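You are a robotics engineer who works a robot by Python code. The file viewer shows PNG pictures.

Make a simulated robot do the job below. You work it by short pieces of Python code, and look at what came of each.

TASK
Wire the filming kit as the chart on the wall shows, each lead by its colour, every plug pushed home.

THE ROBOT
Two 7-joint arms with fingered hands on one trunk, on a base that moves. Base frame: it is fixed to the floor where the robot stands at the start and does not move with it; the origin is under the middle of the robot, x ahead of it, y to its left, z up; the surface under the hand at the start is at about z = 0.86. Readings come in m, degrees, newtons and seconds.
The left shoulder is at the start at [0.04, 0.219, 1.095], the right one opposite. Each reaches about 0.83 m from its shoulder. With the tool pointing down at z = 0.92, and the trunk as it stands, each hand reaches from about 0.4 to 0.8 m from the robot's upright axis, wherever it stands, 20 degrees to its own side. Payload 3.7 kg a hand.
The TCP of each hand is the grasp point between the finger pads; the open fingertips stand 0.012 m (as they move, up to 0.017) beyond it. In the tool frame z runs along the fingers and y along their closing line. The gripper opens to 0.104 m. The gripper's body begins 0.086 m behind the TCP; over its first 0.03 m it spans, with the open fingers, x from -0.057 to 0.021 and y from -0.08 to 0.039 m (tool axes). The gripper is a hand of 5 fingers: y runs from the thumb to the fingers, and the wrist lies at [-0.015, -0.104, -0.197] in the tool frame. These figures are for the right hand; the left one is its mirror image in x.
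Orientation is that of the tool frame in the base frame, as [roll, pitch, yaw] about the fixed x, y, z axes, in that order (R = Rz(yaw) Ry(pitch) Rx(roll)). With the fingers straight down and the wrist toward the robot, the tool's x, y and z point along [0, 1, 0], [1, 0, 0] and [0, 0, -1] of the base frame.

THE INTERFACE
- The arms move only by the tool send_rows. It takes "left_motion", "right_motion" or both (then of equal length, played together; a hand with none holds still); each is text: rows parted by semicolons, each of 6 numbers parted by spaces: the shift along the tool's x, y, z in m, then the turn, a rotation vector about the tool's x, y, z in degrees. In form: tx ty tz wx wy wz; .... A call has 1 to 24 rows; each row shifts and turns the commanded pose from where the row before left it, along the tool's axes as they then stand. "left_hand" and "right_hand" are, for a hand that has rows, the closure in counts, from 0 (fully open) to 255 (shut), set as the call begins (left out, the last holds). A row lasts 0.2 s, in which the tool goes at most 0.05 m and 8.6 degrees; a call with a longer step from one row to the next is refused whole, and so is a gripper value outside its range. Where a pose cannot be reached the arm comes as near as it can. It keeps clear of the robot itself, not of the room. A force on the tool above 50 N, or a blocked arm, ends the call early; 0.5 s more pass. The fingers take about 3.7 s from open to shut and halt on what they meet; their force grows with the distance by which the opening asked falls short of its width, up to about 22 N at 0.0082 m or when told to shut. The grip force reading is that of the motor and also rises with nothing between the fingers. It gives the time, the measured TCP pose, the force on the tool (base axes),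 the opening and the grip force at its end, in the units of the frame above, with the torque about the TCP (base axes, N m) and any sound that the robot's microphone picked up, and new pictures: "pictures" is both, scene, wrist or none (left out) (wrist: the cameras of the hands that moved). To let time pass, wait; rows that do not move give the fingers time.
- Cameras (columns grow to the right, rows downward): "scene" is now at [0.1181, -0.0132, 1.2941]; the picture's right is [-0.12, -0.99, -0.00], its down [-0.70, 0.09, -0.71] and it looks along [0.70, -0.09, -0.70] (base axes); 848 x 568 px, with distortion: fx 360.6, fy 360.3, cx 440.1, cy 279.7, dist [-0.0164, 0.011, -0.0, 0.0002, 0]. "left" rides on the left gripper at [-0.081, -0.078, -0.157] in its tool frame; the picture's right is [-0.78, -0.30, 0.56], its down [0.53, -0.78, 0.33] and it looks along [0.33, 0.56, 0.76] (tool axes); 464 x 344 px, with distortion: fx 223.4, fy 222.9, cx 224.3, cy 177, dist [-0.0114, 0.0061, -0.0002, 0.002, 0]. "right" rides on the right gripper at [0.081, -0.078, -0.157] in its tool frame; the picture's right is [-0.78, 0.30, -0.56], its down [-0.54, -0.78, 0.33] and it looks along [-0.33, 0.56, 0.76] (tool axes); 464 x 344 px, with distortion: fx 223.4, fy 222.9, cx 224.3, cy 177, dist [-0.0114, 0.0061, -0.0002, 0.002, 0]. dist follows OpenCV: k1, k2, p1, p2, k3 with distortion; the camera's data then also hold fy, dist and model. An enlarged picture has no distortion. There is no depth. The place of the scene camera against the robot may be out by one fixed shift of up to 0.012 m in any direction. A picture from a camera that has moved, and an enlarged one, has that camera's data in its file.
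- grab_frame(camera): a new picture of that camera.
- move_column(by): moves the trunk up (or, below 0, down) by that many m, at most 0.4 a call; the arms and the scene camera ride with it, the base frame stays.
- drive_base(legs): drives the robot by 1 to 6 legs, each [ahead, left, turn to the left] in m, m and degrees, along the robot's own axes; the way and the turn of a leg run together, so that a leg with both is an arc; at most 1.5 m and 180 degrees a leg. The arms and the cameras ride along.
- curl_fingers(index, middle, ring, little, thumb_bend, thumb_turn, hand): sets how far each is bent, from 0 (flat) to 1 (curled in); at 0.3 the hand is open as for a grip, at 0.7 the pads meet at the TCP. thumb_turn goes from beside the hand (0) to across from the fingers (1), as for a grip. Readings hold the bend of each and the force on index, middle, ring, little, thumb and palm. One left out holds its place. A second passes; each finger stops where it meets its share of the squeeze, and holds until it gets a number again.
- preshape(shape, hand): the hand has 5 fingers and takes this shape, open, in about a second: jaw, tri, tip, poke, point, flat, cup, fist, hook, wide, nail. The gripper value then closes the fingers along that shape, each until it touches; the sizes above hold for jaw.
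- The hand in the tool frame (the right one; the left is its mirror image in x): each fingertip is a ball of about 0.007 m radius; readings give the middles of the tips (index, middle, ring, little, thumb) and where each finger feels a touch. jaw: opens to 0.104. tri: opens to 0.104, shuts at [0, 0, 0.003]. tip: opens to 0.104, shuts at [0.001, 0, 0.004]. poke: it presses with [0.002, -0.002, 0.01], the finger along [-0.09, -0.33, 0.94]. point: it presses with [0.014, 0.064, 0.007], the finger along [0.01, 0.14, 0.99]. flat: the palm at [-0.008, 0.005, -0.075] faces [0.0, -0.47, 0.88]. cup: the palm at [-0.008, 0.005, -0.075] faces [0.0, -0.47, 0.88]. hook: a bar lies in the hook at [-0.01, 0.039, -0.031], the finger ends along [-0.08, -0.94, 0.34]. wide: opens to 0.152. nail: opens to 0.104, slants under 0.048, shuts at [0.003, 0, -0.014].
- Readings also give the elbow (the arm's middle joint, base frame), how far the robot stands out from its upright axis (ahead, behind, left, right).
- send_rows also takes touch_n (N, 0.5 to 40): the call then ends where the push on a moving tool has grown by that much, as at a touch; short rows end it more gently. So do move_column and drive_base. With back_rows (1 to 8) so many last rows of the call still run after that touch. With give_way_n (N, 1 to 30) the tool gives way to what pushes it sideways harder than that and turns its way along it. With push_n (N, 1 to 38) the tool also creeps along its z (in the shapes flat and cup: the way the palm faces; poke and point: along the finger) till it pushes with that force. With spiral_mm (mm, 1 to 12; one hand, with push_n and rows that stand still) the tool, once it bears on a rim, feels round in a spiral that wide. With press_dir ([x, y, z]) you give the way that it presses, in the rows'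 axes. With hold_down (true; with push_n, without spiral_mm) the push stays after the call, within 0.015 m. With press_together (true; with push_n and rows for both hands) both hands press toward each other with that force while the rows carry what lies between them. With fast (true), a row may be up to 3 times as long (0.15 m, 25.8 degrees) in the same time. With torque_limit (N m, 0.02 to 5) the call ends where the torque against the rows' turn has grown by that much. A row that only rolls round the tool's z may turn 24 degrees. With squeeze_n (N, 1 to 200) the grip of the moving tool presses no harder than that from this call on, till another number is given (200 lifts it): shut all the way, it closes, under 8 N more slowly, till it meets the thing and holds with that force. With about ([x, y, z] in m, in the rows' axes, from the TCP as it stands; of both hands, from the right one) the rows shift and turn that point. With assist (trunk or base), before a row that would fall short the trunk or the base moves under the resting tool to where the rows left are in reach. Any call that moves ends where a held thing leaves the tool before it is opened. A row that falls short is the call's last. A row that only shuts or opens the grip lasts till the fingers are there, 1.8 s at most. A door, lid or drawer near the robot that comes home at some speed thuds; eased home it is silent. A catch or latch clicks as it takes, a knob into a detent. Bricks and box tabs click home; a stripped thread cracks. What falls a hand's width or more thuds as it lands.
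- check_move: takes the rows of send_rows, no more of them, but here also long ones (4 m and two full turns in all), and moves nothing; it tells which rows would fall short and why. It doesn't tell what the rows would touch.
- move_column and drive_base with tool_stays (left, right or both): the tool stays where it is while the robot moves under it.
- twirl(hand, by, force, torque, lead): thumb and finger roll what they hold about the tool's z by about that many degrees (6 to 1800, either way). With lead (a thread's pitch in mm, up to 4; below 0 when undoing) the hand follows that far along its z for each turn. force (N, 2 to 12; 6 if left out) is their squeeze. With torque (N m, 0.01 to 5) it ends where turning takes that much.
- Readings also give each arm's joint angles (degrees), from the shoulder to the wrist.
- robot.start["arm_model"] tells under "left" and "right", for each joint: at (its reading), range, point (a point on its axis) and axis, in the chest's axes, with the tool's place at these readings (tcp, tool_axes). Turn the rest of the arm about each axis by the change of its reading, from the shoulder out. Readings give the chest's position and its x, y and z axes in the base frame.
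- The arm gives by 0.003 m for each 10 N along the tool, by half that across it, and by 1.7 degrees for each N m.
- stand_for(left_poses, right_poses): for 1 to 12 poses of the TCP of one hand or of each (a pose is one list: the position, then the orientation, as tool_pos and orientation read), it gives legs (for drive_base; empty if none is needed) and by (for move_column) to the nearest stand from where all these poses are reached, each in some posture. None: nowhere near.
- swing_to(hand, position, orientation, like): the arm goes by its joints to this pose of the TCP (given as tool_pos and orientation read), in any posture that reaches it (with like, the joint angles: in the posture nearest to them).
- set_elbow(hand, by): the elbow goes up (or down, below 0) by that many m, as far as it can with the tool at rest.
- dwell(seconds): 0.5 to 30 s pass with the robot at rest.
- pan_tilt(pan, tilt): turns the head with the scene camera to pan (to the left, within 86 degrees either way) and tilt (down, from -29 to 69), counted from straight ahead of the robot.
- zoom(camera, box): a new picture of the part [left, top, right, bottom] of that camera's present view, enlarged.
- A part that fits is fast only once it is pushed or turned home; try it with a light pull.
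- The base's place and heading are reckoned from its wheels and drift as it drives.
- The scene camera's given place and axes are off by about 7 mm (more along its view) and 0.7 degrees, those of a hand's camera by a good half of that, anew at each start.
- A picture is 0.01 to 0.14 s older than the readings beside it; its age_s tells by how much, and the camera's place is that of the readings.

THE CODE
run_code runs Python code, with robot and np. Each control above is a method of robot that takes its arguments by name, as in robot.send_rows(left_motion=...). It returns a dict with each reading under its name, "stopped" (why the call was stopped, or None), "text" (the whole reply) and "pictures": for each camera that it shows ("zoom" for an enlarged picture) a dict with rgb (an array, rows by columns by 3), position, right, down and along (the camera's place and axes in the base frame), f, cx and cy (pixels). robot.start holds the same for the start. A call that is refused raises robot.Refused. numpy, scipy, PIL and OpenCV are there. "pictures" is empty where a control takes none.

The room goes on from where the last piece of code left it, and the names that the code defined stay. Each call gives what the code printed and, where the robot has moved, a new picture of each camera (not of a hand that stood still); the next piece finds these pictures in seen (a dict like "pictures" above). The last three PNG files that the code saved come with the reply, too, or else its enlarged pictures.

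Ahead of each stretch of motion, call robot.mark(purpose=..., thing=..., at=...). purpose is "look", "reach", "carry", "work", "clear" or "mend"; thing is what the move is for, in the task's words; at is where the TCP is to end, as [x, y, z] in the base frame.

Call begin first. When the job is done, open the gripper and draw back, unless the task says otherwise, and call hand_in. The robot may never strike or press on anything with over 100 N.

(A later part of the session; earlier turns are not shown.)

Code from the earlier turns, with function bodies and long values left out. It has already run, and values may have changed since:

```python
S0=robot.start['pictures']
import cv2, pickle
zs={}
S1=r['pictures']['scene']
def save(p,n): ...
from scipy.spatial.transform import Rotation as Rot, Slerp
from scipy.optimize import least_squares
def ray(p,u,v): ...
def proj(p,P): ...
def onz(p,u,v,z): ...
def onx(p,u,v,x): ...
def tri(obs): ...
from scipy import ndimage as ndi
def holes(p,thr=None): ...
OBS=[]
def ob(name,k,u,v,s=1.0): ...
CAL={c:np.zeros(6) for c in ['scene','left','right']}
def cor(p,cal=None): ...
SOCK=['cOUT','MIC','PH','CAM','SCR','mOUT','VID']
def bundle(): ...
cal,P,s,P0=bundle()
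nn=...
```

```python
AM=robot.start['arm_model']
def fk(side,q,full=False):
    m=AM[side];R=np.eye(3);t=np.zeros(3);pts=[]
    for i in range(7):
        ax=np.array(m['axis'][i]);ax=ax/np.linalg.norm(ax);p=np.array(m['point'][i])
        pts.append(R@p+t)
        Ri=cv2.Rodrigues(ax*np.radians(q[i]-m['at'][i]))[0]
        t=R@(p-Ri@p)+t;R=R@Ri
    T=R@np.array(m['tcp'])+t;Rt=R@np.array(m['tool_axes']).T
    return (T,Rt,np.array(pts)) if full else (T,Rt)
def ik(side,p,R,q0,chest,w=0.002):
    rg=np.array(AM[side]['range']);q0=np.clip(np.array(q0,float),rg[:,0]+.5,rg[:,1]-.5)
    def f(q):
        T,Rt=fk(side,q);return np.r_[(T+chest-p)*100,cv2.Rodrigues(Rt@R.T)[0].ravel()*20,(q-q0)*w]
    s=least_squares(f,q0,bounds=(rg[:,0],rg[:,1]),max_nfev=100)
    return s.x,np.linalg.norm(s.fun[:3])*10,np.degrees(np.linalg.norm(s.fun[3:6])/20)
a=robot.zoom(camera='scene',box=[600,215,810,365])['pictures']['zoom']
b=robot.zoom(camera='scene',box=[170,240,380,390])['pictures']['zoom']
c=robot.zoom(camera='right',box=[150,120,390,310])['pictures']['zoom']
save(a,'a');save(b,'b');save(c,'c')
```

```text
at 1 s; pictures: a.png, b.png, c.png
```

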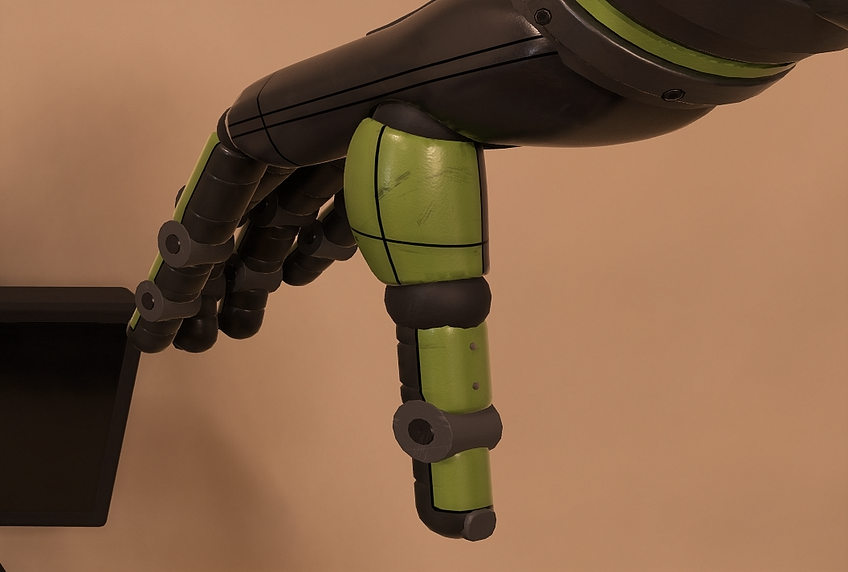

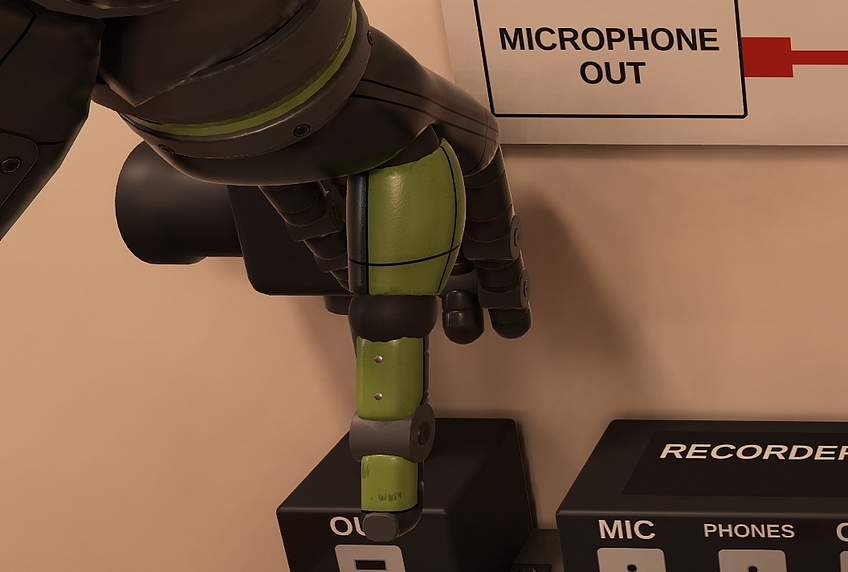

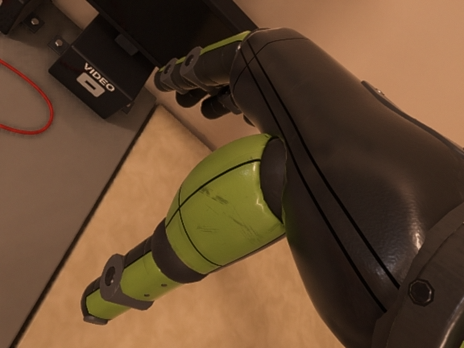

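```python
Zv=np.array([0,0,1.]);N=nn.copy();Lv=np.cross(Zv,N)
def unit(v): v=np.array(v,float);return v/np.linalg.norm(v)
def toolR(side,a,th,rho):
    # a plug axis (to the tip); th lean of tool z toward the tip; rho roll (0: z down, 90: y down)
    a=unit(a);s=1 if side=='right' else -1
    up=unit(Zv-a*(a@Zv));t=np.radians(th)
    z=-up*np.cos(t)+a*np.sin(t);x=s*(a*np.cos(t)+up*np.sin(t));y=np.cross(z,x)
    return Rot.from_rotvec(a*np.radians(rho)*s).as_matrix()@np.c_[x,y,z]
print(toolR('right',N,10,90),toolR('left',N,30,90))
def follow(side,poses,q0,chest,n=8):
    q=np.array(q0,float);T,R=fk(side,q);p=T+chest;out=[]
    for P1,R1 in poses:
        sl=Slerp([0,1],Rot.from_matrix([R,R1]));worst=0
        for t in np.linspace(0,1,n+1)[1:]:
            q,e,er=ik(side,p+(P1-p)*t,sl(t).as_matrix(),q,chest);worst=max(worst,e,er)
        out.append((q.round(0),round(e,1),round(er,1),round(worst,1),(fk(side,q,1)[2][3]+chest).round(2)));p,R=P1,R1
    return out
ch0=np.array(robot.start['chest position'])
up=np.array([0,0,.08])
for dx in [0,0.1,0.16]:
    ch=ch0+[dx,0,0];print('dx',dx)
    for rho in [30,70]:
        pick=(np.array([.637,.083,.872]),toolR('right',[0,1,0],10,0))
        for s_ in ['MIC','mOUT']:
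            o=follow('right',[pick,(P[s_]-N*.018,toolR('right',N,10,rho))],robot.start['right_joint angles'],ch,5)
            print(' R',rho,s_,o[0][1:4],o[1])
    for s_,pp in [('VID',[.555,-.095,.875]),('SCR',[.515,-.095,.875]),('CAM',[.41,-.27,.875]),('cOUT',[.37,-.27,.875])]:
        o=follow('left',[(np.array(pp),toolR('left',[-.08,-1,0],25,0)),(P[s_]-N*.018,toolR('left',N,25,90))],robot.start['left_joint angles'],ch,5)
        print(' L',s_,o[0],'\n      ',o[1])
```

```text
[[ 0.945  -0.      0.3269]
 [-0.3269 -0.      0.945 ]
 [ 0.     -1.     -0.    ]] [[-0.9341  0.      0.357 ]
 [-0.357   0.     -0.9341]
 [-0.     -1.     -0.    ]]
dx 0
 R 30 MIC (np.float64(0.0), np.float64(0.0), np.float64(0.0)) (array([ 91., -23., -90.,  11.,  79., -75., 139.]), np.float64(51.6), np.float64(15.0), np.float64(51.6), array([ 0.32, -0.08,  1.1 ]))
 R 30 mOUT (np.float64(0.0), np.float64(0.0), np.float64(0.0)) (array([  78.,   11.,  -42.,   43.,   35., -105.,  121.]), np.float64(0.0), np.float64(0.0), np.float64(0.0), array([ 0.35, -0.27,  1.04]))
 R 70 MIC (np.float64(0.0), np.float64(0.0), np.float64(0.0)) (array([ 84., -17., -35.,   8.,  58., -63., 125.]), np.float64(17.3), np.float64(4.4), np.float64(17.3), array([ 0.34, -0.11,  1.08]))
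 R 70 mOUT (np.float64(0.0), np.float64(0.0), np.float64(0.0)) (array([ 64.,  21., -21.,  50.,  60., -94., 116.]), np.float64(0.0), np.float64(0.0), np.float64(0.0), array([ 0.32, -0.32,  0.98]))
 L VID (array([ 57.,   6., -54.,  87.,  33., -76.,  63.]), np.float64(0.0), np.float64(0.0), np.float64(0.0), array([0.31, 0.24, 0.93])) 
       (array([ 79., -23., -90.,  25., 114., -32., 138.]), np.float64(43.7), np.float64(6.0), np.float64(43.7), array([0.32, 0.08, 1.04]))
 L SCR (array([ 54.,   8., -54.,  97.,  30., -81.,  67.]), np.float64(0.0), np.float64(0.0), np.float64(0.0), array([0.3 , 0.25, 0.92])) 
       (array([ 66.,  -6., -13.,  34.,  57., -74., 115.]), np.float64(0.0), np.float64(0.0), np.float64(0.0), array([0.34, 0.18, 0.98]))
 L CAM (array([ 60., -16., -72.,  86.,  21., -85.,  90.]), np.float64(0.0), np.float64(0.0), np.float64(0.0), array([0.3 , 0.11, 0.95])) 
       (array([ 67.,   1., -16.,  31.,  64., -77., 111.]), np.float64(0.0), np.float64(0.0), np.float64(0.0), array([0.34, 0.22, 0.99]))
 L cOUT (array([ 59., -17., -75.,  92.,  20., -90.,  94.]), np.float64(0.0), np.float64(0.0), np.float64(0.0), array([0.3 , 0.11, 0.94])) 
       (array([ 78.,  19., -10.,   8.,  66., -81.,  88.]), np.float64(28.9), np.float64(9.0), np.float64(28.9), array([0.34, 0.32, 1.05]))
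dx 0.1
 R 30 MIC (np.float64(0.0), np.float64(0.0), np.float64(0.0)) (array([ 93., -23., -89.,  20.,  80., -90., 147.]), np.float64(11.4), np.float64(3.6), np.float64(11.4), array([ 0.42, -0.08,  1.11]))
 R 30 mOUT (np.float64(0.0), np.float64(0.0), np.float64(0.0)) (array([  70.,   29.,  -52.,   83.,   56., -115.,  143.]), np.float64(0.0), np.float64(0.0), np.float64(0.0), array([ 0.41, -0.36,  1.01]))
 R 70 MIC (np.float64(0.0), np.float64(0.0), np.float64(0.0)) (array([ 58., -14., -21.,  60.,  32., -90., 141.]), np.float64(0.0), np.float64(0.0), np.float64(0.0), array([ 0.41, -0.14,  0.95]))
 R 70 mOUT (np.float64(0.0), np.float64(0.0), np.float64(0.0)) (array([  45.,   25.,   -9.,   87.,   60., -106.,  130.]), np.float64(0.0), np.float64(0.0), np.float64(0.0), array([ 0.36, -0.35,  0.9 ]))
 L VID (array([ 51.,  10., -57., 110.,  27., -88.,  75.]), np.float64(0.0), np.float64(0.0), np.float64(0.0), array([0.39, 0.26, 0.9 ])) 
       (array([ 65., -23., -59.,  43.,  64., -48., 156.]), np.float64(0.0), np.float64(0.0), np.float64(0.0), array([0.4 , 0.08, 0.99]))
 L SCR (array([ 49.,  10., -60., 117.,  25., -93.,  79.]), np.float64(0.0), np.float64(0.0), np.float64(0.0), array([0.39, 0.26, 0.9 ])) 
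       (array([ 43.,  -5., -12.,  78.,  49., -88., 133.]), np.float64(0.0), np.float64(0.0), np.float64(0.0), array([0.37, 0.19, 0.88]))
 L CAM (array([ 58., -19., -80., 100.,  19., -98., 102.]), np.float64(0.0), np.float64(0.0), np.float64(0.0), array([0.39, 0.1 , 0.94])) 
       (array([ 44.,   5., -14.,  78.,  59., -88., 131.]), np.float64(0.0), np.float64(0.0), np.float64(0.0), array([0.38, 0.24, 0.88]))
 L cOUT (array([  61.,  -21.,  -86.,  103.,   22., -101.,  111.]), np.float64(0.0), np.float64(0.0), np.float64(0.0), array([0.39, 0.09, 0.96])) 
       (array([ 60.,  30., -16.,  43.,  83., -93., 102.]), np.float64(0.0), np.float64(0.0), np.float64(0.0), array([0.39, 0.37, 0.97]))
dx 0.16
 R 30 MIC (np.float64(0.0), np.float64(0.0), np.float64(0.0)) (array([  76.,  -23.,  -44.,   42.,   29., -112.,  151.]), np.float64(0.0), np.float64(0.0), np.float64(0.0), array([ 0.48, -0.08,  1.04]))
 R 30 mOUT (np.float64(0.0), np.float64(0.0), np.float64(0.0)) (array([  70.,   38.,  -57.,  100.,   66., -115.,  155.]), np.float64(0.0), np.float64(0.0), np.float64(0.0), array([ 0.45, -0.4 ,  1.02]))
 R 70 MIC (np.float64(0.0), np.float64(0.0), np.float64(0.0)) (array([ 48., -13., -23.,  80.,  30., -99., 148.]), np.float64(0.0), np.float64(0.0), np.float64(0.0), array([ 0.44, -0.14,  0.9 ]))
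 R 70 mOUT (np.float64(0.0), np.float64(0.0), np.float64(0.0)) (array([  36.,   29.,   -5.,  103.,   65., -109.,  137.]), np.float64(0.0), np.float64(0.0), np.float64(0.0), array([ 0.38, -0.37,  0.88]))
 L VID (array([ 48.,  10., -61., 121.,  23., -95.,  81.]), np.float64(0.0), np.float64(0.0), np.float64(0.0), array([0.44, 0.26, 0.89])) 
       (array([ 50., -23., -50.,  64.,  41., -60., 165.]), np.float64(0.0), np.float64(0.0), np.float64(0.0), array([0.43, 0.08, 0.92]))
 L SCR (array([  48.,   10.,  -65.,  128.,   22., -100.,   87.]), np.float64(0.0), np.float64(0.0), np.float64(0.0), array([0.44, 0.26, 0.89])) 
       (array([ 33.,  -5., -12.,  95.,  46., -94., 138.]), np.float64(0.0), np.float64(0.0), np.float64(0.0), array([0.39, 0.18, 0.84]))
 L CAM (array([  61.,  -23.,  -88.,  105.,   22., -103.,  114.]), np.float64(0.0), np.float64(0.0), np.float64(0.0), array([0.45, 0.08, 0.96])) 
       (array([ 37.,  13., -19.,  95.,  64., -86., 142.]), np.float64(0.0), np.float64(0.0), np.float64(0.0), array([0.4 , 0.28, 0.86]))
 L cOUT (array([  57.,  -23.,  -90.,  110.,   19., -106.,  116.]), np.float64(8.3), np.float64(2.6), np.float64(8.3), array([0.44, 0.08, 0.94])) 
       (array([ 44.,  35.,  -9.,  68.,  86., -95., 113.]), np.float64(0.0), np.float64(0.0), np.float64(0.0), array([0.4 , 0.4 , 0.92]))
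at 1 s; pictures: none, as the robot has not moved
```

```python
def fmt(o): return f"{o[0].astype(int).tolist()} e{o[1]} r{o[2]} w{o[3]} elb{o[4]}"
for dx,dy,dz in [(0.12,0,.12),(0.15,0,.12)]:
    ch=ch0+[dx,dy,dz];print('dx',dx,dy,dz)
    for rho in [45,65]:
        pick=(np.array([.637,.083,.872]),toolR('right',[0,1,0],15,0))
        for s_ in ['MIC','mOUT']:
            o=follow('right',[pick,(P[s_]-N*.018,toolR('right',N,15,rho))],robot.start['right_joint angles'],ch,5)
            print(' R',rho,s_,fmt(o[0]),'\n      ',fmt(o[1]))
    for s_,pp in [('VID',[.555,-.095,.875]),('SCR',[.515,-.095,.875]),('CAM',[.41,-.27,.875]),('cOUT',[.37,-.27,.875])]:
        o=follow('left',[(np.array(pp),toolR('left',[-.08,-1,0],20,0)),(P[s_]-N*.018,toolR('left',N,20,90))],robot.start['left_joint angles'],ch,5)
        print(' L',s_,fmt(o[0]),'\n      ',fmt(o[1]))
c0=cor(S0['scene'])
for u,v in [(108,403),(715,418),(607,207)]: print(onz(c0,u,v,0.861))
print('legs',onz(c0,312,521,0),onz(c0,541,528,0),'base',onz(c0,436,556,0.3),onz(c0,436,556,0.2))
# lead lengths
def plen(pts,z=.863):
    Q=np.array([onz(c0,u,v,z) for u,v in pts]);return np.linalg.norm(np.diff(Q,axis=0),axis=1).sum()
print('red',plen([(360,254),(380,261),(410,258),(450,248),(500,239),(540,235),(565,239),(574,249),(565,259),(530,262),(480,262),(430,269),(385,274),(360,269)]))
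print('blue',plen([(440,276),(425,271),(400,274),(360,277),(310,276),(275,280),(257,295),(268,305),(300,302),(350,292),(420,284),(442,293)]))
print('yel',plen([(570,333),(545,324),(480,324),(420,330),(385,342),(373,360),(385,373),(415,374),(460,360),(510,346),(550,343),(580,355)]))
```

```text
dx 0.12 0 0.12
 R 45 MIC [51, 8, -69, 88, 20, -74, 75] e0.0 r0.0 w0.0 elb[ 0.41 -0.25  1.02] 
       [56, -21, -29, 46, 10, -90, 145] e0.0 r0.0 w0.0 elb[ 0.41 -0.09  1.06]
 R 45 mOUT [51, 8, -69, 88, 20, -74, 75] e0.0 r0.0 w0.0 elb[ 0.41 -0.25  1.02] 
       [35, 20, -18, 93, 31, -106, 130] e0.0 r0.0 w0.0 elb[ 0.35 -0.32  0.98]
 R 65 MIC [51, 8, -69, 88, 20, -74, 75] e0.0 r0.0 w0.0 elb[ 0.41 -0.25  1.02] 
       [42, -22, -12, 62, 9, -83, 134] e0.0 r0.0 w0.0 elb[ 0.37 -0.1   1.01]
 R 65 mOUT [51, 8, -69, 88, 20, -74, 75] e0.0 r0.0 w0.0 elb[ 0.41 -0.25  1.02] 
       [28, 20, -6, 92, 45, -97, 125] e0.0 r0.0 w0.0 elb[ 0.32 -0.33  0.96]
 L VID [40, 11, -66, 105, 14, -78, 75] e0.0 r0.0 w0.0 elb[0.37 0.26 0.98] 
       [64, -23, -89, 31, 105, -30, 133] e5.1 r0.6 w5.1 elb[0.42 0.08 1.09]
 L SCR [38, 13, -70, 112, 11, -82, 80] e0.0 r0.0 w0.0 elb[0.36 0.27 0.97] 
       [36, 2, -21, 68, 59, -75, 118] e0.0 r0.0 w0.0 elb[0.36 0.22 0.97]
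 L CAM [46, -18, -91, 91, 8, -90, 103] e0.0 r0.0 w0.0 elb[0.37 0.1  1.01] 
       [39, 12, -26, 68, 72, -73, 116] e0.0 r0.0 w0.0 elb[0.37 0.28 0.98]
 L cOUT [46, -20, -97, 94, 8, -94, 108] e0.0 r0.0 w0.0 elb[0.37 0.09 1.01] 
       [62, 26, -29, 16, 91, -87, 75] e0.1 r0.0 w0.1 elb[0.42 0.35 1.09]
dx 0.15 0 0.12
 R 45 MIC [49, 10, -70, 94, 18, -78, 78] e0.0 r0.0 w0.0 elb[ 0.43 -0.25  1.01] 
       [47, -23, -26, 58, 2, -96, 144] e0.0 r0.0 w0.0 elb[ 0.42 -0.09  1.03]
 R 45 mOUT [49, 10, -70, 94, 18, -78, 78] e0.0 r0.0 w0.0 elb[ 0.43 -0.25  1.01] 
       [30, 21, -16, 101, 31, -109, 131] e0.0 r0.0 w0.0 elb[ 0.36 -0.33  0.97]
 R 65 MIC [49, 10, -70, 94, 18, -78, 78] e0.0 r0.0 w0.0 elb[ 0.43 -0.25  1.01] 
       [37, -18, -20, 72, 12, -87, 139] e0.0 r0.0 w0.0 elb[ 0.39 -0.11  0.99]
 R 65 mOUT [49, 10, -70, 94, 18, -78, 78] e0.0 r0.0 w0.0 elb[ 0.43 -0.25  1.01] 
       [23, 22, -5, 99, 47, -98, 127] e0.0 r0.0 w0.0 elb[ 0.32 -0.34  0.95]
 L VID [38, 12, -69, 110, 12, -81, 79] e0.0 r0.0 w0.0 elb[0.39 0.27 0.97] 
       [49, -23, -57, 42, 60, -42, 141] e0.0 r0.0 w0.0 elb[0.41 0.08 1.04]
 L SCR [37, 13, -73, 116, 8, -85, 83] e0.0 r0.0 w0.0 elb[0.38 0.27 0.97] 
       [31, 4, -23, 78, 60, -75, 123] e0.0 r0.0 w0.0 elb[0.37 0.24 0.95]
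 L CAM [46, -19, -95, 94, 8, -93, 107] e0.0 r0.0 w0.0 elb[0.4  0.1  1.01] 
       [34, 15, -27, 77, 72, -72, 121] e0.0 r0.0 w0.0 elb[0.38 0.29 0.97]
 L cOUT [46, -22, -101, 96, 9, -97, 114] e0.0 r0.0 w0.0 elb[0.4  0.08 1.01] 
       [50, 35, -34, 42, 101, -84, 87] e0.0 r0.0 w0.0 elb[0.4  0.39 1.06]
[0.3934 0.3785 0.861 ]
[ 0.2712 -0.38    0.861 ]
[ 0.7276 -0.4582  0.861 ]
legs [0.4243 0.3393 0.    ] [ 0.3134 -0.3491  0.    ] base [ 0.2514 -0.0232  0.3   ] [ 0.2638 -0.0241  0.2   ]
red 0.8427396291574235
blue 0.6467490920316737
yel 0.6289297686641482
at 1 s; pictures: none, as the robot has not moved
```

```python
print(tri([(cor(S1),290,270),(cor(S0['left']),146,82),(c0,268,69)]),tri([(cor(S1),359,270),(cor(S0['left']),209,24),(c0,346,71)]))
robot.mark(purpose='look',thing='leads and sockets on the table',at=[0.4737, -0.3311, 1.1554])
r=robot.pan_tilt(pan=-5,tilt=56)
S2=r['pictures']['scene'];S2['cam']='scene';print(S2['position'])
```

```text
(array([0.8192, 0.178 , 1.1243]), [np.float64(2.4), np.float64(1.3), np.float64(1.3)]) (array([0.8193, 0.0514, 1.1177]), [np.float64(0.9), np.float64(1.0), np.float64(1.0)])
[ 0.1047 -0.0086  1.2763]
at 3 s; pictures: scene
```

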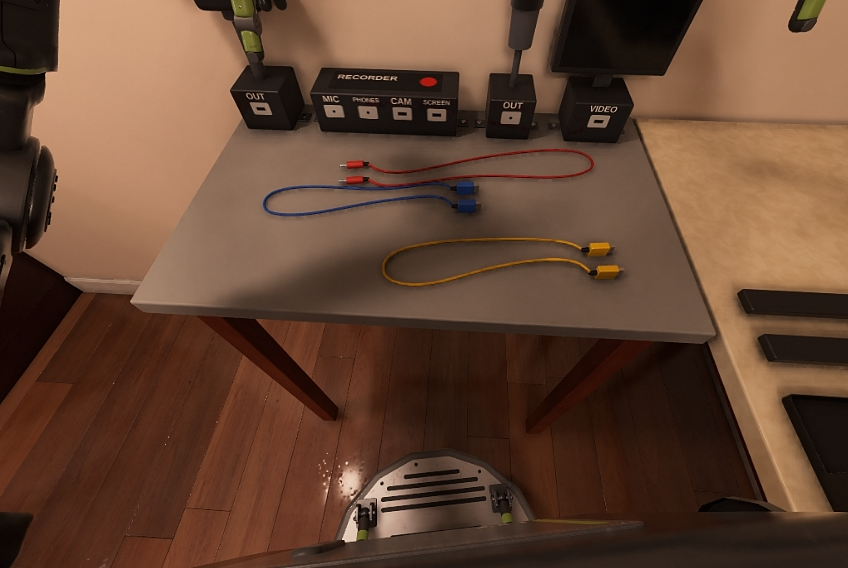

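```python
def zoomat(cam,Pw,w=None,base=None,name=None):
    p=base or robot.grab_frame(camera=cam)['pictures'][cam];p['cam']=cam
    u,v=proj(cor(p),Pw);H,W=p['rgb'].shape[:2]
    w=w or (100 if cam=='scene' else 76);h=w*H/W
    l=int(np.clip(u-w/2,0,W-w));t=int(np.clip(v-h/2,0,H-h))
    z=robot.zoom(camera=cam,box=[l,t,int(l+w),int(t+h)])['pictures']['zoom'];z['cam']=cam
    if name: save(z,name)
    return z
def sockobs(cam,names,PP,tol=60,thr=None):
    p=robot.grab_frame(camera=cam)['pictures'][cam];p['cam']=cam;out=[];H,W=p['rgb'].shape[:2]
    for n in names:
        u,v=proj(cor(p),PP[n])
        if not(10<u<W-10 and 10<v<H-10) or (PP[n]-p['position'])@p['along']<0: continue
        z=zoomat(cam,PP[n],80,p);e=proj(cor(z),PP[n]);h=[x for x in holes(z,thr) if np.hypot(x[0]-e[0],x[1]-e[1])<tol]
        if h: out.append((n,z,h[0][0],h[0][1],0.7));print(cam,n,'resid',(np.array(h[0][:2])-e).round(1),h[0][2])
    return out
o2=sockobs('scene',SOCK,P);OBS+=o2
robot.mark(purpose='reach',thing='red lead',at=[0.624, -0.331, 1.275])
r=robot.move_column(by=0.12);print(r['stopped'],r['chest position'],r['stands out'])
o3=sockobs('scene',SOCK,P)+sockobs('left',SOCK,P)+sockobs('right',SOCK,P)
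r=robot.drive_base(legs=[[0.15,0,0]]);print(r['text'])
o4=sockobs('scene',SOCK,P)+sockobs('left',SOCK,P)+sockobs('right',SOCK,P)
```

```text
scene cOUT resid [0.5 0.8] 2715
scene MIC resid [1.1 0.4] 518
scene PH resid [0.6 0.3] 530
scene CAM resid [0.5 0.2] 2859
scene SCR resid [1.1 0.4] 2910
scene mOUT resid [0.1 0.5] 569
scene VID resid [0.5 1. ] 2942
None [0.0034, -0.0013, 1.2132] [0.622, 0.306, 0.393, 0.541]
scene cOUT resid [-1.3 -4.1] 1767
scene MIC resid [-0.2 -3.9] 343
scene PH resid [-0.  -3.7] 348
scene CAM resid [ 0.2 -4. ] 1869
scene SCR resid [ 0.  -4.4] 1913
scene mOUT resid [ 0.9 -3.9] 369
scene VID resid [ 1.1 -4.1] 1927
left PH resid [-0.6  1.3] 50
left mOUT resid [0.2 1.7] 99
right PH resid [6.9 2.7] 57
right CAM resid [6.3 2.3] 295
right SCR resid [5.6 2.1] 284
right mOUT resid [4.  1.5] 44
right VID resid [2.7 0.6] 190
time: 6.9
left_tool_pos: [0.699, 0.1231, 1.2401]
left_orientation: [-179.9, -0.1, 89.7]
left_contact_force: [-0.2, -1.4, -0.6]
left_moment: [0.07, -0.04, 0.01]
left_finger_gap: 0.1038
left_grasp_force: 0.0
left_shape: jaw
left_bend: [0.3, 0.3, 0.3, 0.3, 0.3, 0.97]
left_finger forces: [0.0, 0.0, 0.1, 0.0, 0.1, 0.0]
left_fingertips: [[-0.0064, 0.0579, 0.0028], [0.0114, 0.0591, 0.0035], [0.0276, 0.0598, 0.0002], [0.0436, 0.0567, -0.0194], [-0.0005, -0.0584, 0.0025]]
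left_joint angles: [89.1, 20.4, -41.9, 88.8, 49.5, -115.6, 43.4]
left_elbow: [0.4903, 0.3131, 1.2261]
right_tool_pos: [0.6243, -0.3343, 1.2753]
right_orientation: [-179.8, -0.2, 89.8]
right_contact_force: [0.8, -0.4, 0.5]
right_moment: [-0.05, -0.01, -0.02]
right_finger_gap: 0.1037
right_grasp_force: 0.0
right_shape: jaw
right_bend: [0.3, 0.3, 0.3, 0.3, 0.3, 0.97]
right_finger forces: [0.1, 0.0, 0.1, 0.0, 0.1, 0.0]
right_fingertips: [[0.0062, 0.0583, 0.0029], [-0.0109, 0.0592, 0.0039], [-0.0279, 0.0588, 0.0006], [-0.0432, 0.0568, -0.0189], [0.0003, -0.0587, 0.0015]]
right_joint angles: [91.6, 51.9, -36.0, 96.5, 69.9, -115.4, 29.8]
right_elbow: [0.391, -0.4635, 1.2335]
trunk travel left (down, up): [-0.45, 0.021]
robot x, y, heading: [0.1531, -0.0063, -0.1]
stands out: [0.623, 0.305, 0.393, 0.541]
chest position: [0.1552, -0.0022, 1.2124]
chest axes: [[1.0, -0.0032, -0.0037], [0.0032, 1.0, 0.001], [0.0037, -0.001, 1.0]]
head pan, tilt: [-5.0, 56.1]
scene cOUT resid [11.7 -8.4] 1926
scene MIC resid [11.8 -7.9] 385
scene PH resid [12.5 -7.2] 409
scene CAM resid [12.4 -6.5] 2165
scene SCR resid [13.4 -5.5] 2316
scene mOUT resid [12.3 -5.4] 452
scene VID resid [13.1 -4.7] 2130
at 7 s; pictures: scene, right, left, 085_zoom.png, 086_zoom.png, 087_zoom.png
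```

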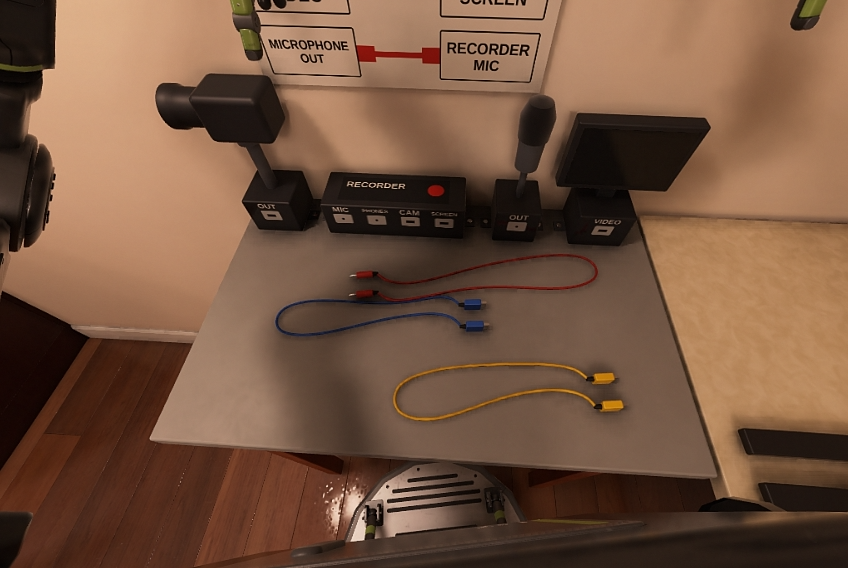

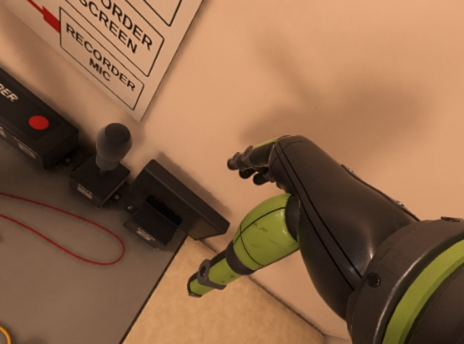

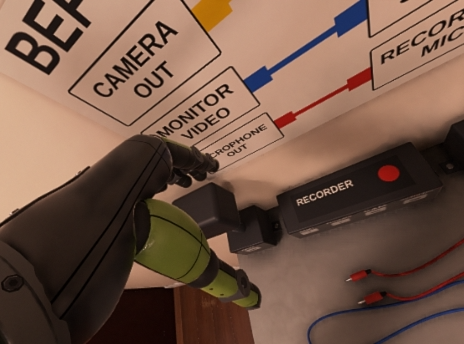

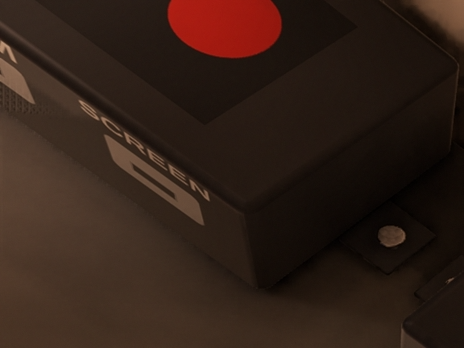

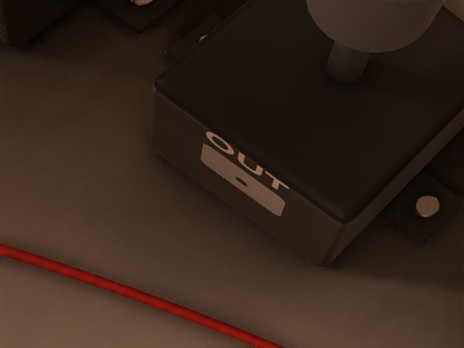

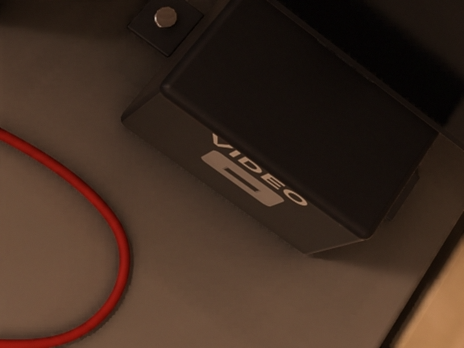

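```python
OBS+=o3
for o in OBS: o[1]['stand']=0
STAND=1
for o in o4: o[1]['stand']=1
OBS+=o4
za=zoomat('scene',(P['r1t']+P['r2b'])/2,80);zb=zoomat('scene',(P['b1b']+P['b2b'])/2+[0,-.02,0],80);zc=zoomat('scene',(P['y1b']+P['y2b'])/2+[0,-.02,0],80)
zd=zoomat('left',(P['r1t']+P['r2b'])/2,76)
for z in (za,zb,zc,zd): z['stand']=1
save(za,'a');save(np.vstack([zb['rgb'],zc['rgb']]),'b');save(zd,'c');print(zb['rgb'].shape)
```

```text
(572, 848, 3)
at 7 s; pictures: a.png, b.png, c.png
```

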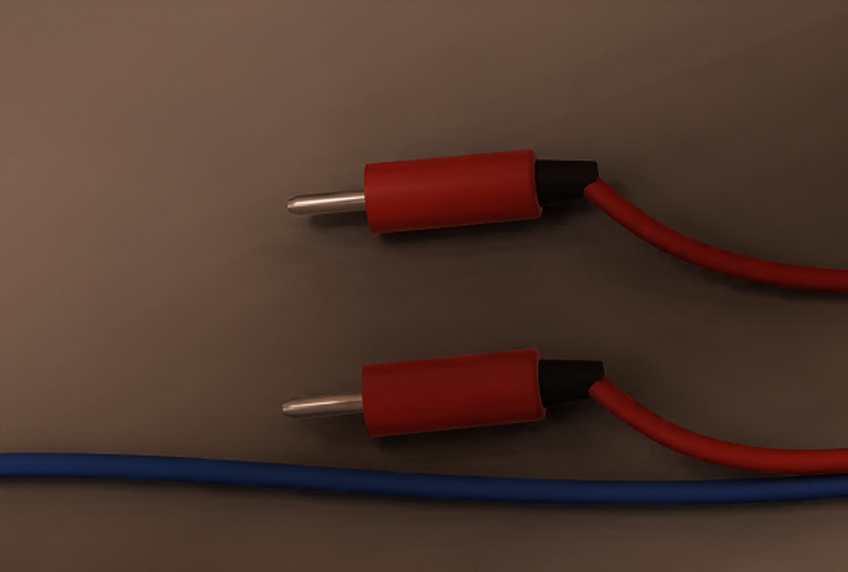

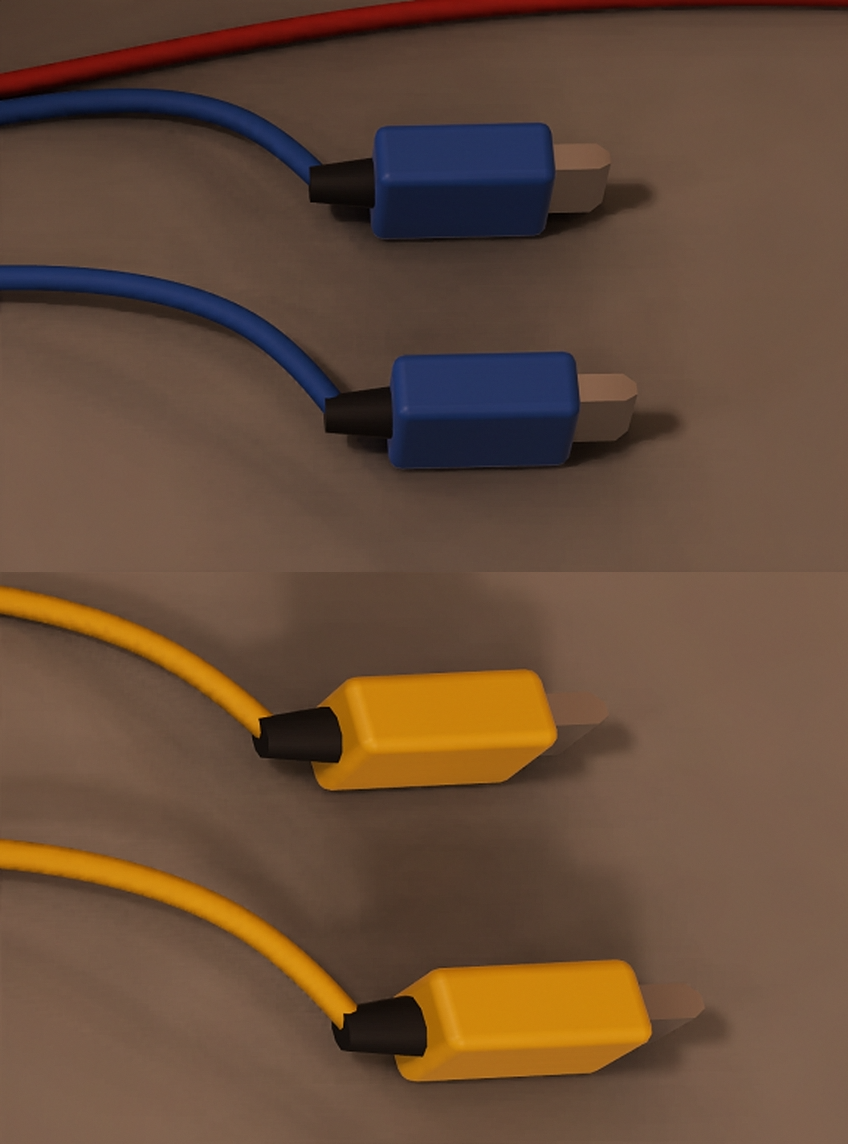

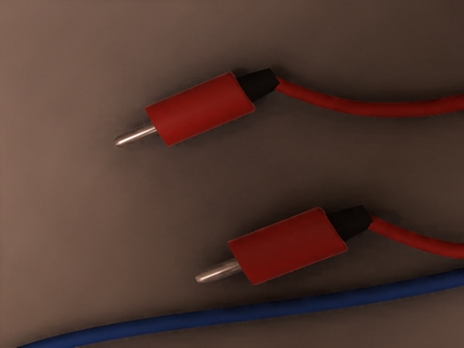

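```python
for n,z,u,v in [('r1t',za,287,206),('r1b',za,598,176),('r2t',za,282,408),('r2b',za,603,377),('b1b',zb,310,185),('b2b',zb,325,416),('y1b',zc,262,166),('y2b',zc,342,460),
                ('r1t',zd,114,144),('r1b',zd,275,78),('r2t',zd,195,280),('r2b',zd,367,216)]: ob(n,z,u,v,2.0)
def bundle():
    names=sorted({o[0] for o in OBS});ni={n:i for i,n in enumerate(names)}
    key=lambda p:tuple(np.round(np.r_[p['position'],p['along']],4))
    views=sorted({key(o[1]) for o in OBS});vi={v:i for i,v in enumerate(views)}
    ci=dict(scene=0,left=1,right=2)
    I=np.array([[ni[o[0]],vi[key(o[1])],ci[o[1]['cam']],o[1].get('stand',STAND)] for o in OBS])
    M=np.array([np.c_[o[1]['right'],o[1]['down'],o[1]['along']] for o in OBS]);C=np.array([o[1]['position'] for o in OBS])
    U=np.array([[(o[2]-o[1]['cx'])/o[1]['f'],(o[3]-o[1]['cy'])/o[1]['f']] for o in OBS]);Wt=np.array([o[1]['f']/o[4] for o in OBS])
    nP,nV=len(names),len(views)
    def un(x):
        return x[:18].reshape(3,6),x[18:21],x[21:21+3*nP].reshape(-1,3),x[21+3*nP:21+3*nP+6*nV].reshape(-1,6),np.vstack([x[21+3*nP+6*nV:].reshape(-1,3),np.zeros(3)])
    def f(x):
        c,sh,PP,V,St=un(x)
        Q=PP[I[:,0]].copy();s=St[I[:,3]]
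        Q=np.c_[Q[:,0]+s[:,0]-s[:,2]*Q[:,1],Q[:,1]+s[:,1]+s[:,2]*Q[:,0],Q[:,2]]
        cc=c[I[:,2]]+V[I[:,1]]
        D=np.einsum('nij,ni->nj',M,Q-C-sh*(I[:,2:3]==0))-cc[:,:3]
        D=Rot.from_rotvec(-cc[:,3:]).apply(D)
        r=[((D[:,:2]/D[:,2:]-U)*Wt[:,None]).ravel(),c[0,:3]/.005,c[0,3:]/np.radians(.45),sh/.005,c[1:,:3].ravel()/.0025,c[1:,3:].ravel()/np.radians(.25),
           V[:,:3].ravel()/.0004,V[:,3:].ravel()/np.radians(.06),St[:,:2].ravel()/.005,St[:,2]/.01]
        Sx=PP[[ni[n] for n in SOCK]];d=Sx[-1]-Sx[0];n_=unit([-d[1],d[0],0])
        r+=[(Sx[:,2]-Sx[:,2].mean())/.0002,(Sx-Sx.mean(0))@n_/.0002]
        Z=PP[[ni[n] for n in ['b1b','b2b','y1b','y2b']],2];r.append((Z-Z.mean())/.0003)
        return np.concatenate(r)
    x0=np.r_[CAL['scene'],CAL['left'],CAL['right'],CAL['shift'],np.concatenate([P[n] if n in P else tri([(cor(o[1]),o[2],o[3]) for o in OBS if o[0]==n])[0] for n in names]),np.zeros(6*nV+3*STAND)]
    s=least_squares(f,x0,x_scale=.001,loss='soft_l1',f_scale=2.5)
    c,sh,PP,V,St=un(s.x)
    CAL.update(scene=c[0],left=c[1],right=c[2],shift=sh);P.update({n:PP[i] for n,i in ni.items()})
    print('cost',round(s.cost,1),len(OBS),'stands',St.round(4).tolist())
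    for k in CAL: print(k,(CAL[k][:3]*1000).round(1),np.degrees(CAL[k][3:]).round(2))
    global N,Lv
    d=P['VID']-P['cOUT'];N=unit([-d[1],d[0],0]);Lv=np.cross(Zv,N);print('N',np.degrees(np.arctan2(N[1],N[0])))
bundle()
for n in P: print(n,P[n])
ca=cor(za);zr=P['r1t'][2]
for u,v in [(287,206),(367,199),(538,185),(598,176),(450,157),(454,227)]: print(onz(ca,u,v,zr))
cb=cor(zb);zt=P['b1b'][2]+.0105
for u,v in [(391,357),(578,352),(578,412),(391,417)]: print(onz(cb,u,v,zt))
print(onz(cb,637,388,zt-.003),onz(cb,600,374,zt-.003),onz(cb,600,402,zt-.003))
```

```text
cost 25.8 88 stands [[0.0003, 0.001, 0.0009], [0.0, 0.0, 0.0]]
scene [ 0.1 -7.5  2.3] [-0.52  0.45  0.34]
left [ 1.9 -1.3  4.1] [ 0.07 -0.01 -0.2 ]
right [-0.   0.6 -5.3] [-0.04 -0.17  0.05]
shift [ 1.7 -0.3  1.4] []
N -9.12751699659064
CAM [ 0.7185 -0.0031  0.9059]
MIC [0.7381 0.1188 0.9059]
PH [0.7283 0.0579 0.9059]
SCR [ 0.7087 -0.064   0.906 ]
VID [ 0.6634 -0.346   0.9059]
b1b [ 0.5571 -0.0721  0.8705]
b2b [ 0.517  -0.0694  0.8706]
cOUT [0.7595 0.2517 0.9059]
mOUT [ 0.6879 -0.1938  0.9059]
r1b [0.6371 0.0609 0.867 ]
r1t [0.6365 0.1126 0.867 ]
r2b [0.5976 0.0603 0.8669]
r2t [0.5967 0.1119 0.8669]
y1b [ 0.4128 -0.2465  0.8704]
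y2b [ 0.3728 -0.2444  0.8705]
[0.6371 0.1122 0.867 ]
[0.6372 0.0989 0.867 ]
[0.6372 0.0704 0.867 ]
[0.6381 0.0603 0.867 ]
[0.6444 0.0852 0.867 ]
[0.6301 0.0843 0.867 ]
[ 0.5212 -0.0797  0.881 ]
[ 0.5193 -0.1079  0.881 ]
[ 0.5094 -0.1063  0.881 ]
[ 0.5114 -0.0784  0.881 ]
[ 0.5139 -0.1163  0.878 ] [ 0.5167 -0.1112  0.878 ] [ 0.5121 -0.1104  0.878 ]
at 7 s; pictures: none, as the robot has not moved
```

```python
S3=robot.grab_frame(camera='scene')['pictures']['scene'];S3['cam']='scene'
R3=robot.grab_frame(camera='right')['pictures']['right'];R3['cam']='right'
c1,c3,cr0,cr3=cor(S1),cor(S3),cor(S0['right']),cor(R3)
def dev(Q,ref): d=Q-P[ref];return np.array([d@N,d@Lv,d[2]]).round(3)
for n,ob_,ref in [('michead',[(c0,502,98),(c1,496,294),(c3,537,119),(cr0,183,40),(cr3,113,140)],'mOUT'),
  ('monTL',[(c0,537,98),(c1,527,293),(c3,577,119),(cr0,215,68),(cr3,150,161)],'mOUT'),
  ('monBL',[(c0,526,170),(c1,524,352),(c3,556,186),(cr0,181,111),(cr3,130,190)],'mOUT'),
  ('camBR',[(c3,270,143),(c1,256,317)],'cOUT'),
  ('rectop',[(c0,443,195),(c1,445,375),(c3,466,207)],'SCR')]:
    Q,e=tri(ob_);print(n,dev(Q,ref),e)
# hand camera size
print(proj(c1,S0['right']['position']),np.linalg.norm(S0['right']['position']-c1['position']),(S0['right']['position']-c1['position'])@c1['along'])
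print(proj(c1,S0['left']['position']),(S0['left']['position']-c1['position'])@c1['along'])
last=r;ch=np.array(r['chest position'])
for th in [12,35]:
  for rho in [-5,5,20,45,65]:
    pick=(np.array([.637,.083,.872]),toolR('right',[0,1,0],th,0))
    for s_ in ['MIC','mOUT']:
        R=toolR('right',N,th,rho);T=P[s_]-N*.016
        o=follow('right',[pick,(T,R)],r['right_joint angles'],ch,4)
        print(th,rho,s_,fmt(o[1]),'cam',dev(T+R@[.081,-.078,-.157],s_))
save(cv2.resize(S1['rgb'][80:300,620:848],None,fx=3,fy=3,interpolation=cv2.INTER_CUBIC),'a')
```

```text
michead [0.043 0.002 0.185] [np.float64(1.3), np.float64(1.4), np.float64(1.3), np.float64(1.0), np.float64(0.6)]
monTL [ 0.06  -0.06   0.179] [np.float64(2.1), np.float64(2.0), np.float64(2.5), np.float64(0.4), np.float64(1.7)]
monBL [ 0.045 -0.06   0.059] [np.float64(2.1), np.float64(1.8), np.float64(0.6), np.float64(3.1), np.float64(6.1)]
camBR [-0.017 -0.05   0.166] [np.float64(18.4), np.float64(18.4)]
rectop [ 0.035 -0.036  0.01 ] [np.float64(2.6), np.float64(1.8), np.float64(2.7)]
[694.9502 189.2677] 0.3472621483851648 0.27726958936503326
[323.1124 229.5764] 0.3222160275510987
12 -5 MIC [76, -23, -90, 37, 51, -104, 158] e46.6 r14.9 w46.6 elb[ 0.47 -0.08  1.15] cam [0.031 0.093 0.163]
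12 -5 mOUT [78, 20, -97, 82, 57, -115, 163] e0.0 r0.0 w0.0 elb[ 0.49 -0.31  1.15] cam [0.031 0.093 0.163]
12 5 MIC [77, -23, -90, 35, 57, -99, 159] e32.1 r10.3 w32.1 elb[ 0.47 -0.08  1.15] cam [0.031 0.063 0.177]
12 5 mOUT [70, 26, -81, 88, 50, -115, 159] e0.0 r0.0 w0.0 elb[ 0.47 -0.34  1.12] cam [0.031 0.063 0.177]
12 20 MIC [79, -23, -90, 30, 64, -92, 159] e10.2 r3.2 w10.2 elb[ 0.47 -0.08  1.16] cam [0.031 0.015 0.187]
12 20 mOUT [53, 29, -54, 94, 39, -115, 149] e0.0 r0.0 w0.0 elb[ 0.43 -0.36  1.05] cam [0.031 0.015 0.187]
12 45 MIC [50, -21, -29, 56, 9, -97, 144] e0.0 r0.0 w0.0 elb[ 0.43 -0.1   1.04] cam [ 0.031 -0.065  0.176]
12 45 mOUT [33, 24, -20, 99, 36, -109, 133] e0.0 r0.0 w0.0 elb[ 0.37 -0.34  0.98] cam [ 0.031 -0.065  0.176]
12 65 MIC [41, -13, -26, 70, 22, -86, 142] e0.0 r0.0 w0.0 elb[ 0.41 -0.14  0.99] cam [ 0.031 -0.121  0.143]
12 65 mOUT [26, 31, -14, 97, 57, -92, 131] e0.0 r0.0 w0.0 elb[ 0.33 -0.38  0.98] cam [ 0.031 -0.121  0.143]
35 -5 MIC [69, -23, -90, 45, 29, -106, 170] e37.0 r11.8 w37.0 elb[ 0.46 -0.08  1.11] cam [-0.04   0.093  0.168]
35 -5 mOUT [27, 2, -34, 95, -41, -115, 121] e0.0 r0.0 w0.0 elb[ 0.35 -0.22  0.94] cam [-0.04   0.093  0.168]
35 5 MIC [68, -23, -83, 44, 27, -103, 172] e24.5 r7.9 w24.5 elb[ 0.46 -0.08  1.11] cam [-0.04   0.062  0.181]
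35 5 mOUT [27, 5, -32, 101, -31, -115, 125] e0.0 r0.0 w0.0 elb[ 0.35 -0.24  0.94] cam [-0.04   0.062  0.181]
35 20 MIC [61, -23, -67, 45, 14, -100, 172] e7.5 r2.6 w7.5 elb[ 0.45 -0.08  1.08] cam [-0.04   0.013  0.191]
35 20 mOUT [24, 8, -25, 107, -16, -112, 131] e0.0 r0.0 w0.0 elb[ 0.34 -0.26  0.93] cam [-0.04   0.013  0.191]
35 45 MIC [40, -23, -36, 66, -12, -92, 163] e0.0 r0.0 w0.0 elb[ 0.39 -0.09  1.  ] cam [-0.04  -0.069  0.179]
35 45 mOUT [19, 12, -12, 113, 8, -102, 137] e0.0 r0.0 w0.0 elb[ 0.31 -0.28  0.92] cam [-0.04  -0.069  0.179]
35 65 MIC [28, -22, -26, 79, -8, -79, 158] e0.0 r0.0 w0.0 elb[ 0.35 -0.09  0.97] cam [-0.04  -0.126  0.145]
35 65 mOUT [13, 19, -6, 112, 31, -88, 144] e0.0 r0.0 w0.0 elb[ 0.28 -0.32  0.93] cam [-0.04  -0.126  0.145]
at 7 s; pictures: a.png
```

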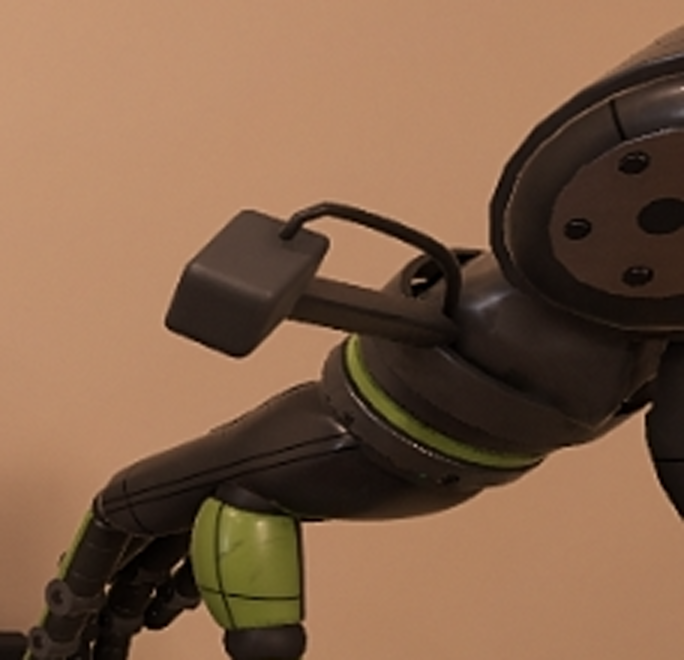

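```python
from scipy.interpolate import CubicSpline
ST={}
def upd(r):
    ST.update({k:v for k,v in r.items() if k!='pictures'});return r
upd(r)
def pose(side): return np.array(ST[side+'_tool_pos']),Rot.from_euler('xyz',ST[side+'_orientation'],degrees=True).as_matrix()
def mkrows(side,wps,v=0.036,w=7.0,nmin=2,start=None,blend=0.25):
    p0,R0=start or pose(side)
    ps=[p0]+[np.array(a,float) for a,b in wps];Rs=[R0]
    for a,b in wps: Rs.append(Rs[-1] if b is None else b)
    L=[max(np.linalg.norm(ps[i+1]-ps[i])/v,np.degrees(Rot.from_matrix(Rs[i].T@Rs[i+1]).magnitude())/w,1e-3) for i in range(len(wps))]
    T=np.r_[0,np.cumsum(L)];n=max(nmin,int(np.ceil(T[-1]+1.5)))
    sp=np.minimum(1,np.minimum((np.arange(n)+1)/2.,(n-np.arange(n))/3.));s=np.r_[0,np.cumsum(sp)]/sp.sum()*T[-1];s[-1]=T[-1]
    sl=Slerp(T,Rot.from_matrix(Rs));ps=np.array(ps)
    def at(x):
        h=min(x,T[-1]-x,1.2);xs=np.clip(x+np.linspace(-h,h,7),0,T[-1])
        return np.array([np.interp(xs,T,ps[:,i]).mean() for i in range(3)]),sl(xs).mean().as_matrix()
    path=[at(x) for x in s];rows=[]
    for (pa,Ra),(pb,Rb) in zip(path[:-1],path[1:]):
        rows.append(np.r_[Ra.T@(pb-pa),np.degrees(Rot.from_matrix(Ra.T@Rb).as_rotvec())])
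    return rows
def txt(rows): return '; '.join(' '.join(f'{x:.5f}' for x in r) for r in rows)
def show(side,r,full=False):
    if full: print(r['text']);return
    print('stopped:',r['stopped'],'t',r['time'])
    print({k[len(side)+1:]:v for k,v in r.items() if k.startswith(side)})
    ex=[l for l in r['text'].split('\n') if not l.startswith(('left_','right_','time','trunk','robot x','stands','chest','head'))]
    if ex: print(ex)
def go(side,wps,hand=None,v=0.036,w=7.0,nmin=2,still=0,quiet=False,**kw):
    rows=mkrows(side,wps,v,w,nmin)+[np.zeros(6)]*still
    for i in range(0,len(rows),24):
        a={side+'_motion':txt(rows[i:i+24])}
        if hand is not None and i==0: a[side+'_hand']=hand
        r=upd(robot.send_rows(**a,**kw))
        if r['stopped']: break
    if not quiet: show(side,r)
    return r
def chk(side,wps,start=None):
    p,R=start or pose(side);rows=[]
    for a,b in wps:
        b=R if b is None else b
        rows.append(np.r_[R.T@(a-p),np.degrees(Rot.from_matrix(R.T@b).as_rotvec())]);p,R=a,b
    print(robot.check_move(**{side+'_motion':txt(rows)})['text'])
TZ=0.8605
TH=28
a1=unit([0,1,0]);Rg=toolR('right',a1,TH,0)
g1=np.array([.6372,.083,TZ+.0075])
Tg=g1-Rg@[.001,0,.004]
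for s_,rho in [('mOUT',45),('MIC',60)]:
    Ri=toolR('right',N,TH,rho)
    chk('right',[(np.array([.57,-.15,1.08]),toolR('right',a1,TH*.6,0)),(Tg+[0,0,.04],Rg),(Tg,Rg),(Tg+[0,0,.07],Rg),(P[s_]-N*.06,Ri),(P[s_]-N*.016,Ri)])
for s_,pp in [('VID',[.555,-.095,.875]),('SCR',[.515,-.095,.875]),('CAM',[.41,-.27,.875]),('cOUT',[.37,-.27,.875])]:
    Rl=toolR('left',[-.07,-1,0],30,0);Ri=toolR('left',N,30,90);pp=np.array(pp)
    print(s_);chk('left',[(pp+[0,0,.1],Rl),(pp,Rl),(pp+[0,0,.08],Rl),(P[s_]-N*.06,Ri),(P[s_]-N*.016,Ri)])
```

```text
every row is in reach
right fingertips at the last pose, as now bent (base frame): [[0.671, -0.233, 0.867], [0.658, -0.225, 0.86], [0.641, -0.219, 0.857], [0.619, -0.221, 0.865], [0.679, -0.148, 0.948]]
every row is in reach
right fingertips at the last pose, as now bent (base frame): [[0.723, 0.092, 0.857], [0.71, 0.101, 0.852], [0.694, 0.108, 0.849], [0.671, 0.104, 0.856], [0.727, 0.152, 0.957]]
VID
left hand would fall short: row 4, 5 (row 4: the arm would meet the robot's body; short by 0.011 m and 5.0 degrees; another posture of the arm reaches the last pose; with assist the robot looks for a place from which the rows are in reach)
left fingertips at the last pose, as now bent (base frame): [[0.653, -0.343, 0.849], [0.637, -0.35, 0.848], [0.62, -0.352, 0.847], [0.599, -0.34, 0.85], [0.647, -0.344, 0.966]]
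SCR
every row is in reach
left fingertips at the last pose, as now bent (base frame): [[0.697, -0.061, 0.849], [0.682, -0.068, 0.848], [0.664, -0.07, 0.847], [0.644, -0.058, 0.85], [0.691, -0.062, 0.966]]
CAM
every row is in reach
left fingertips at the last pose, as now bent (base frame): [[0.707, 0.0, 0.848], [0.691, -0.007, 0.847], [0.674, -0.009, 0.846], [0.653, 0.003, 0.849], [0.701, -0.001, 0.965]]
cOUT
left hand would fall short: row 1, 2, 3 (row 1: the arm would meet the robot's body; short by 0.038 m and 2.0 degrees; another posture of the arm reaches the last pose; with assist the robot looks for a place from which the rows are in reach)
left fingertips at the last pose, as now bent (base frame): [[0.747, 0.255, 0.848], [0.732, 0.248, 0.847], [0.714, 0.246, 0.846], [0.694, 0.258, 0.849], [0.741, 0.254, 0.965]]
at 7 s; pictures: scene
```

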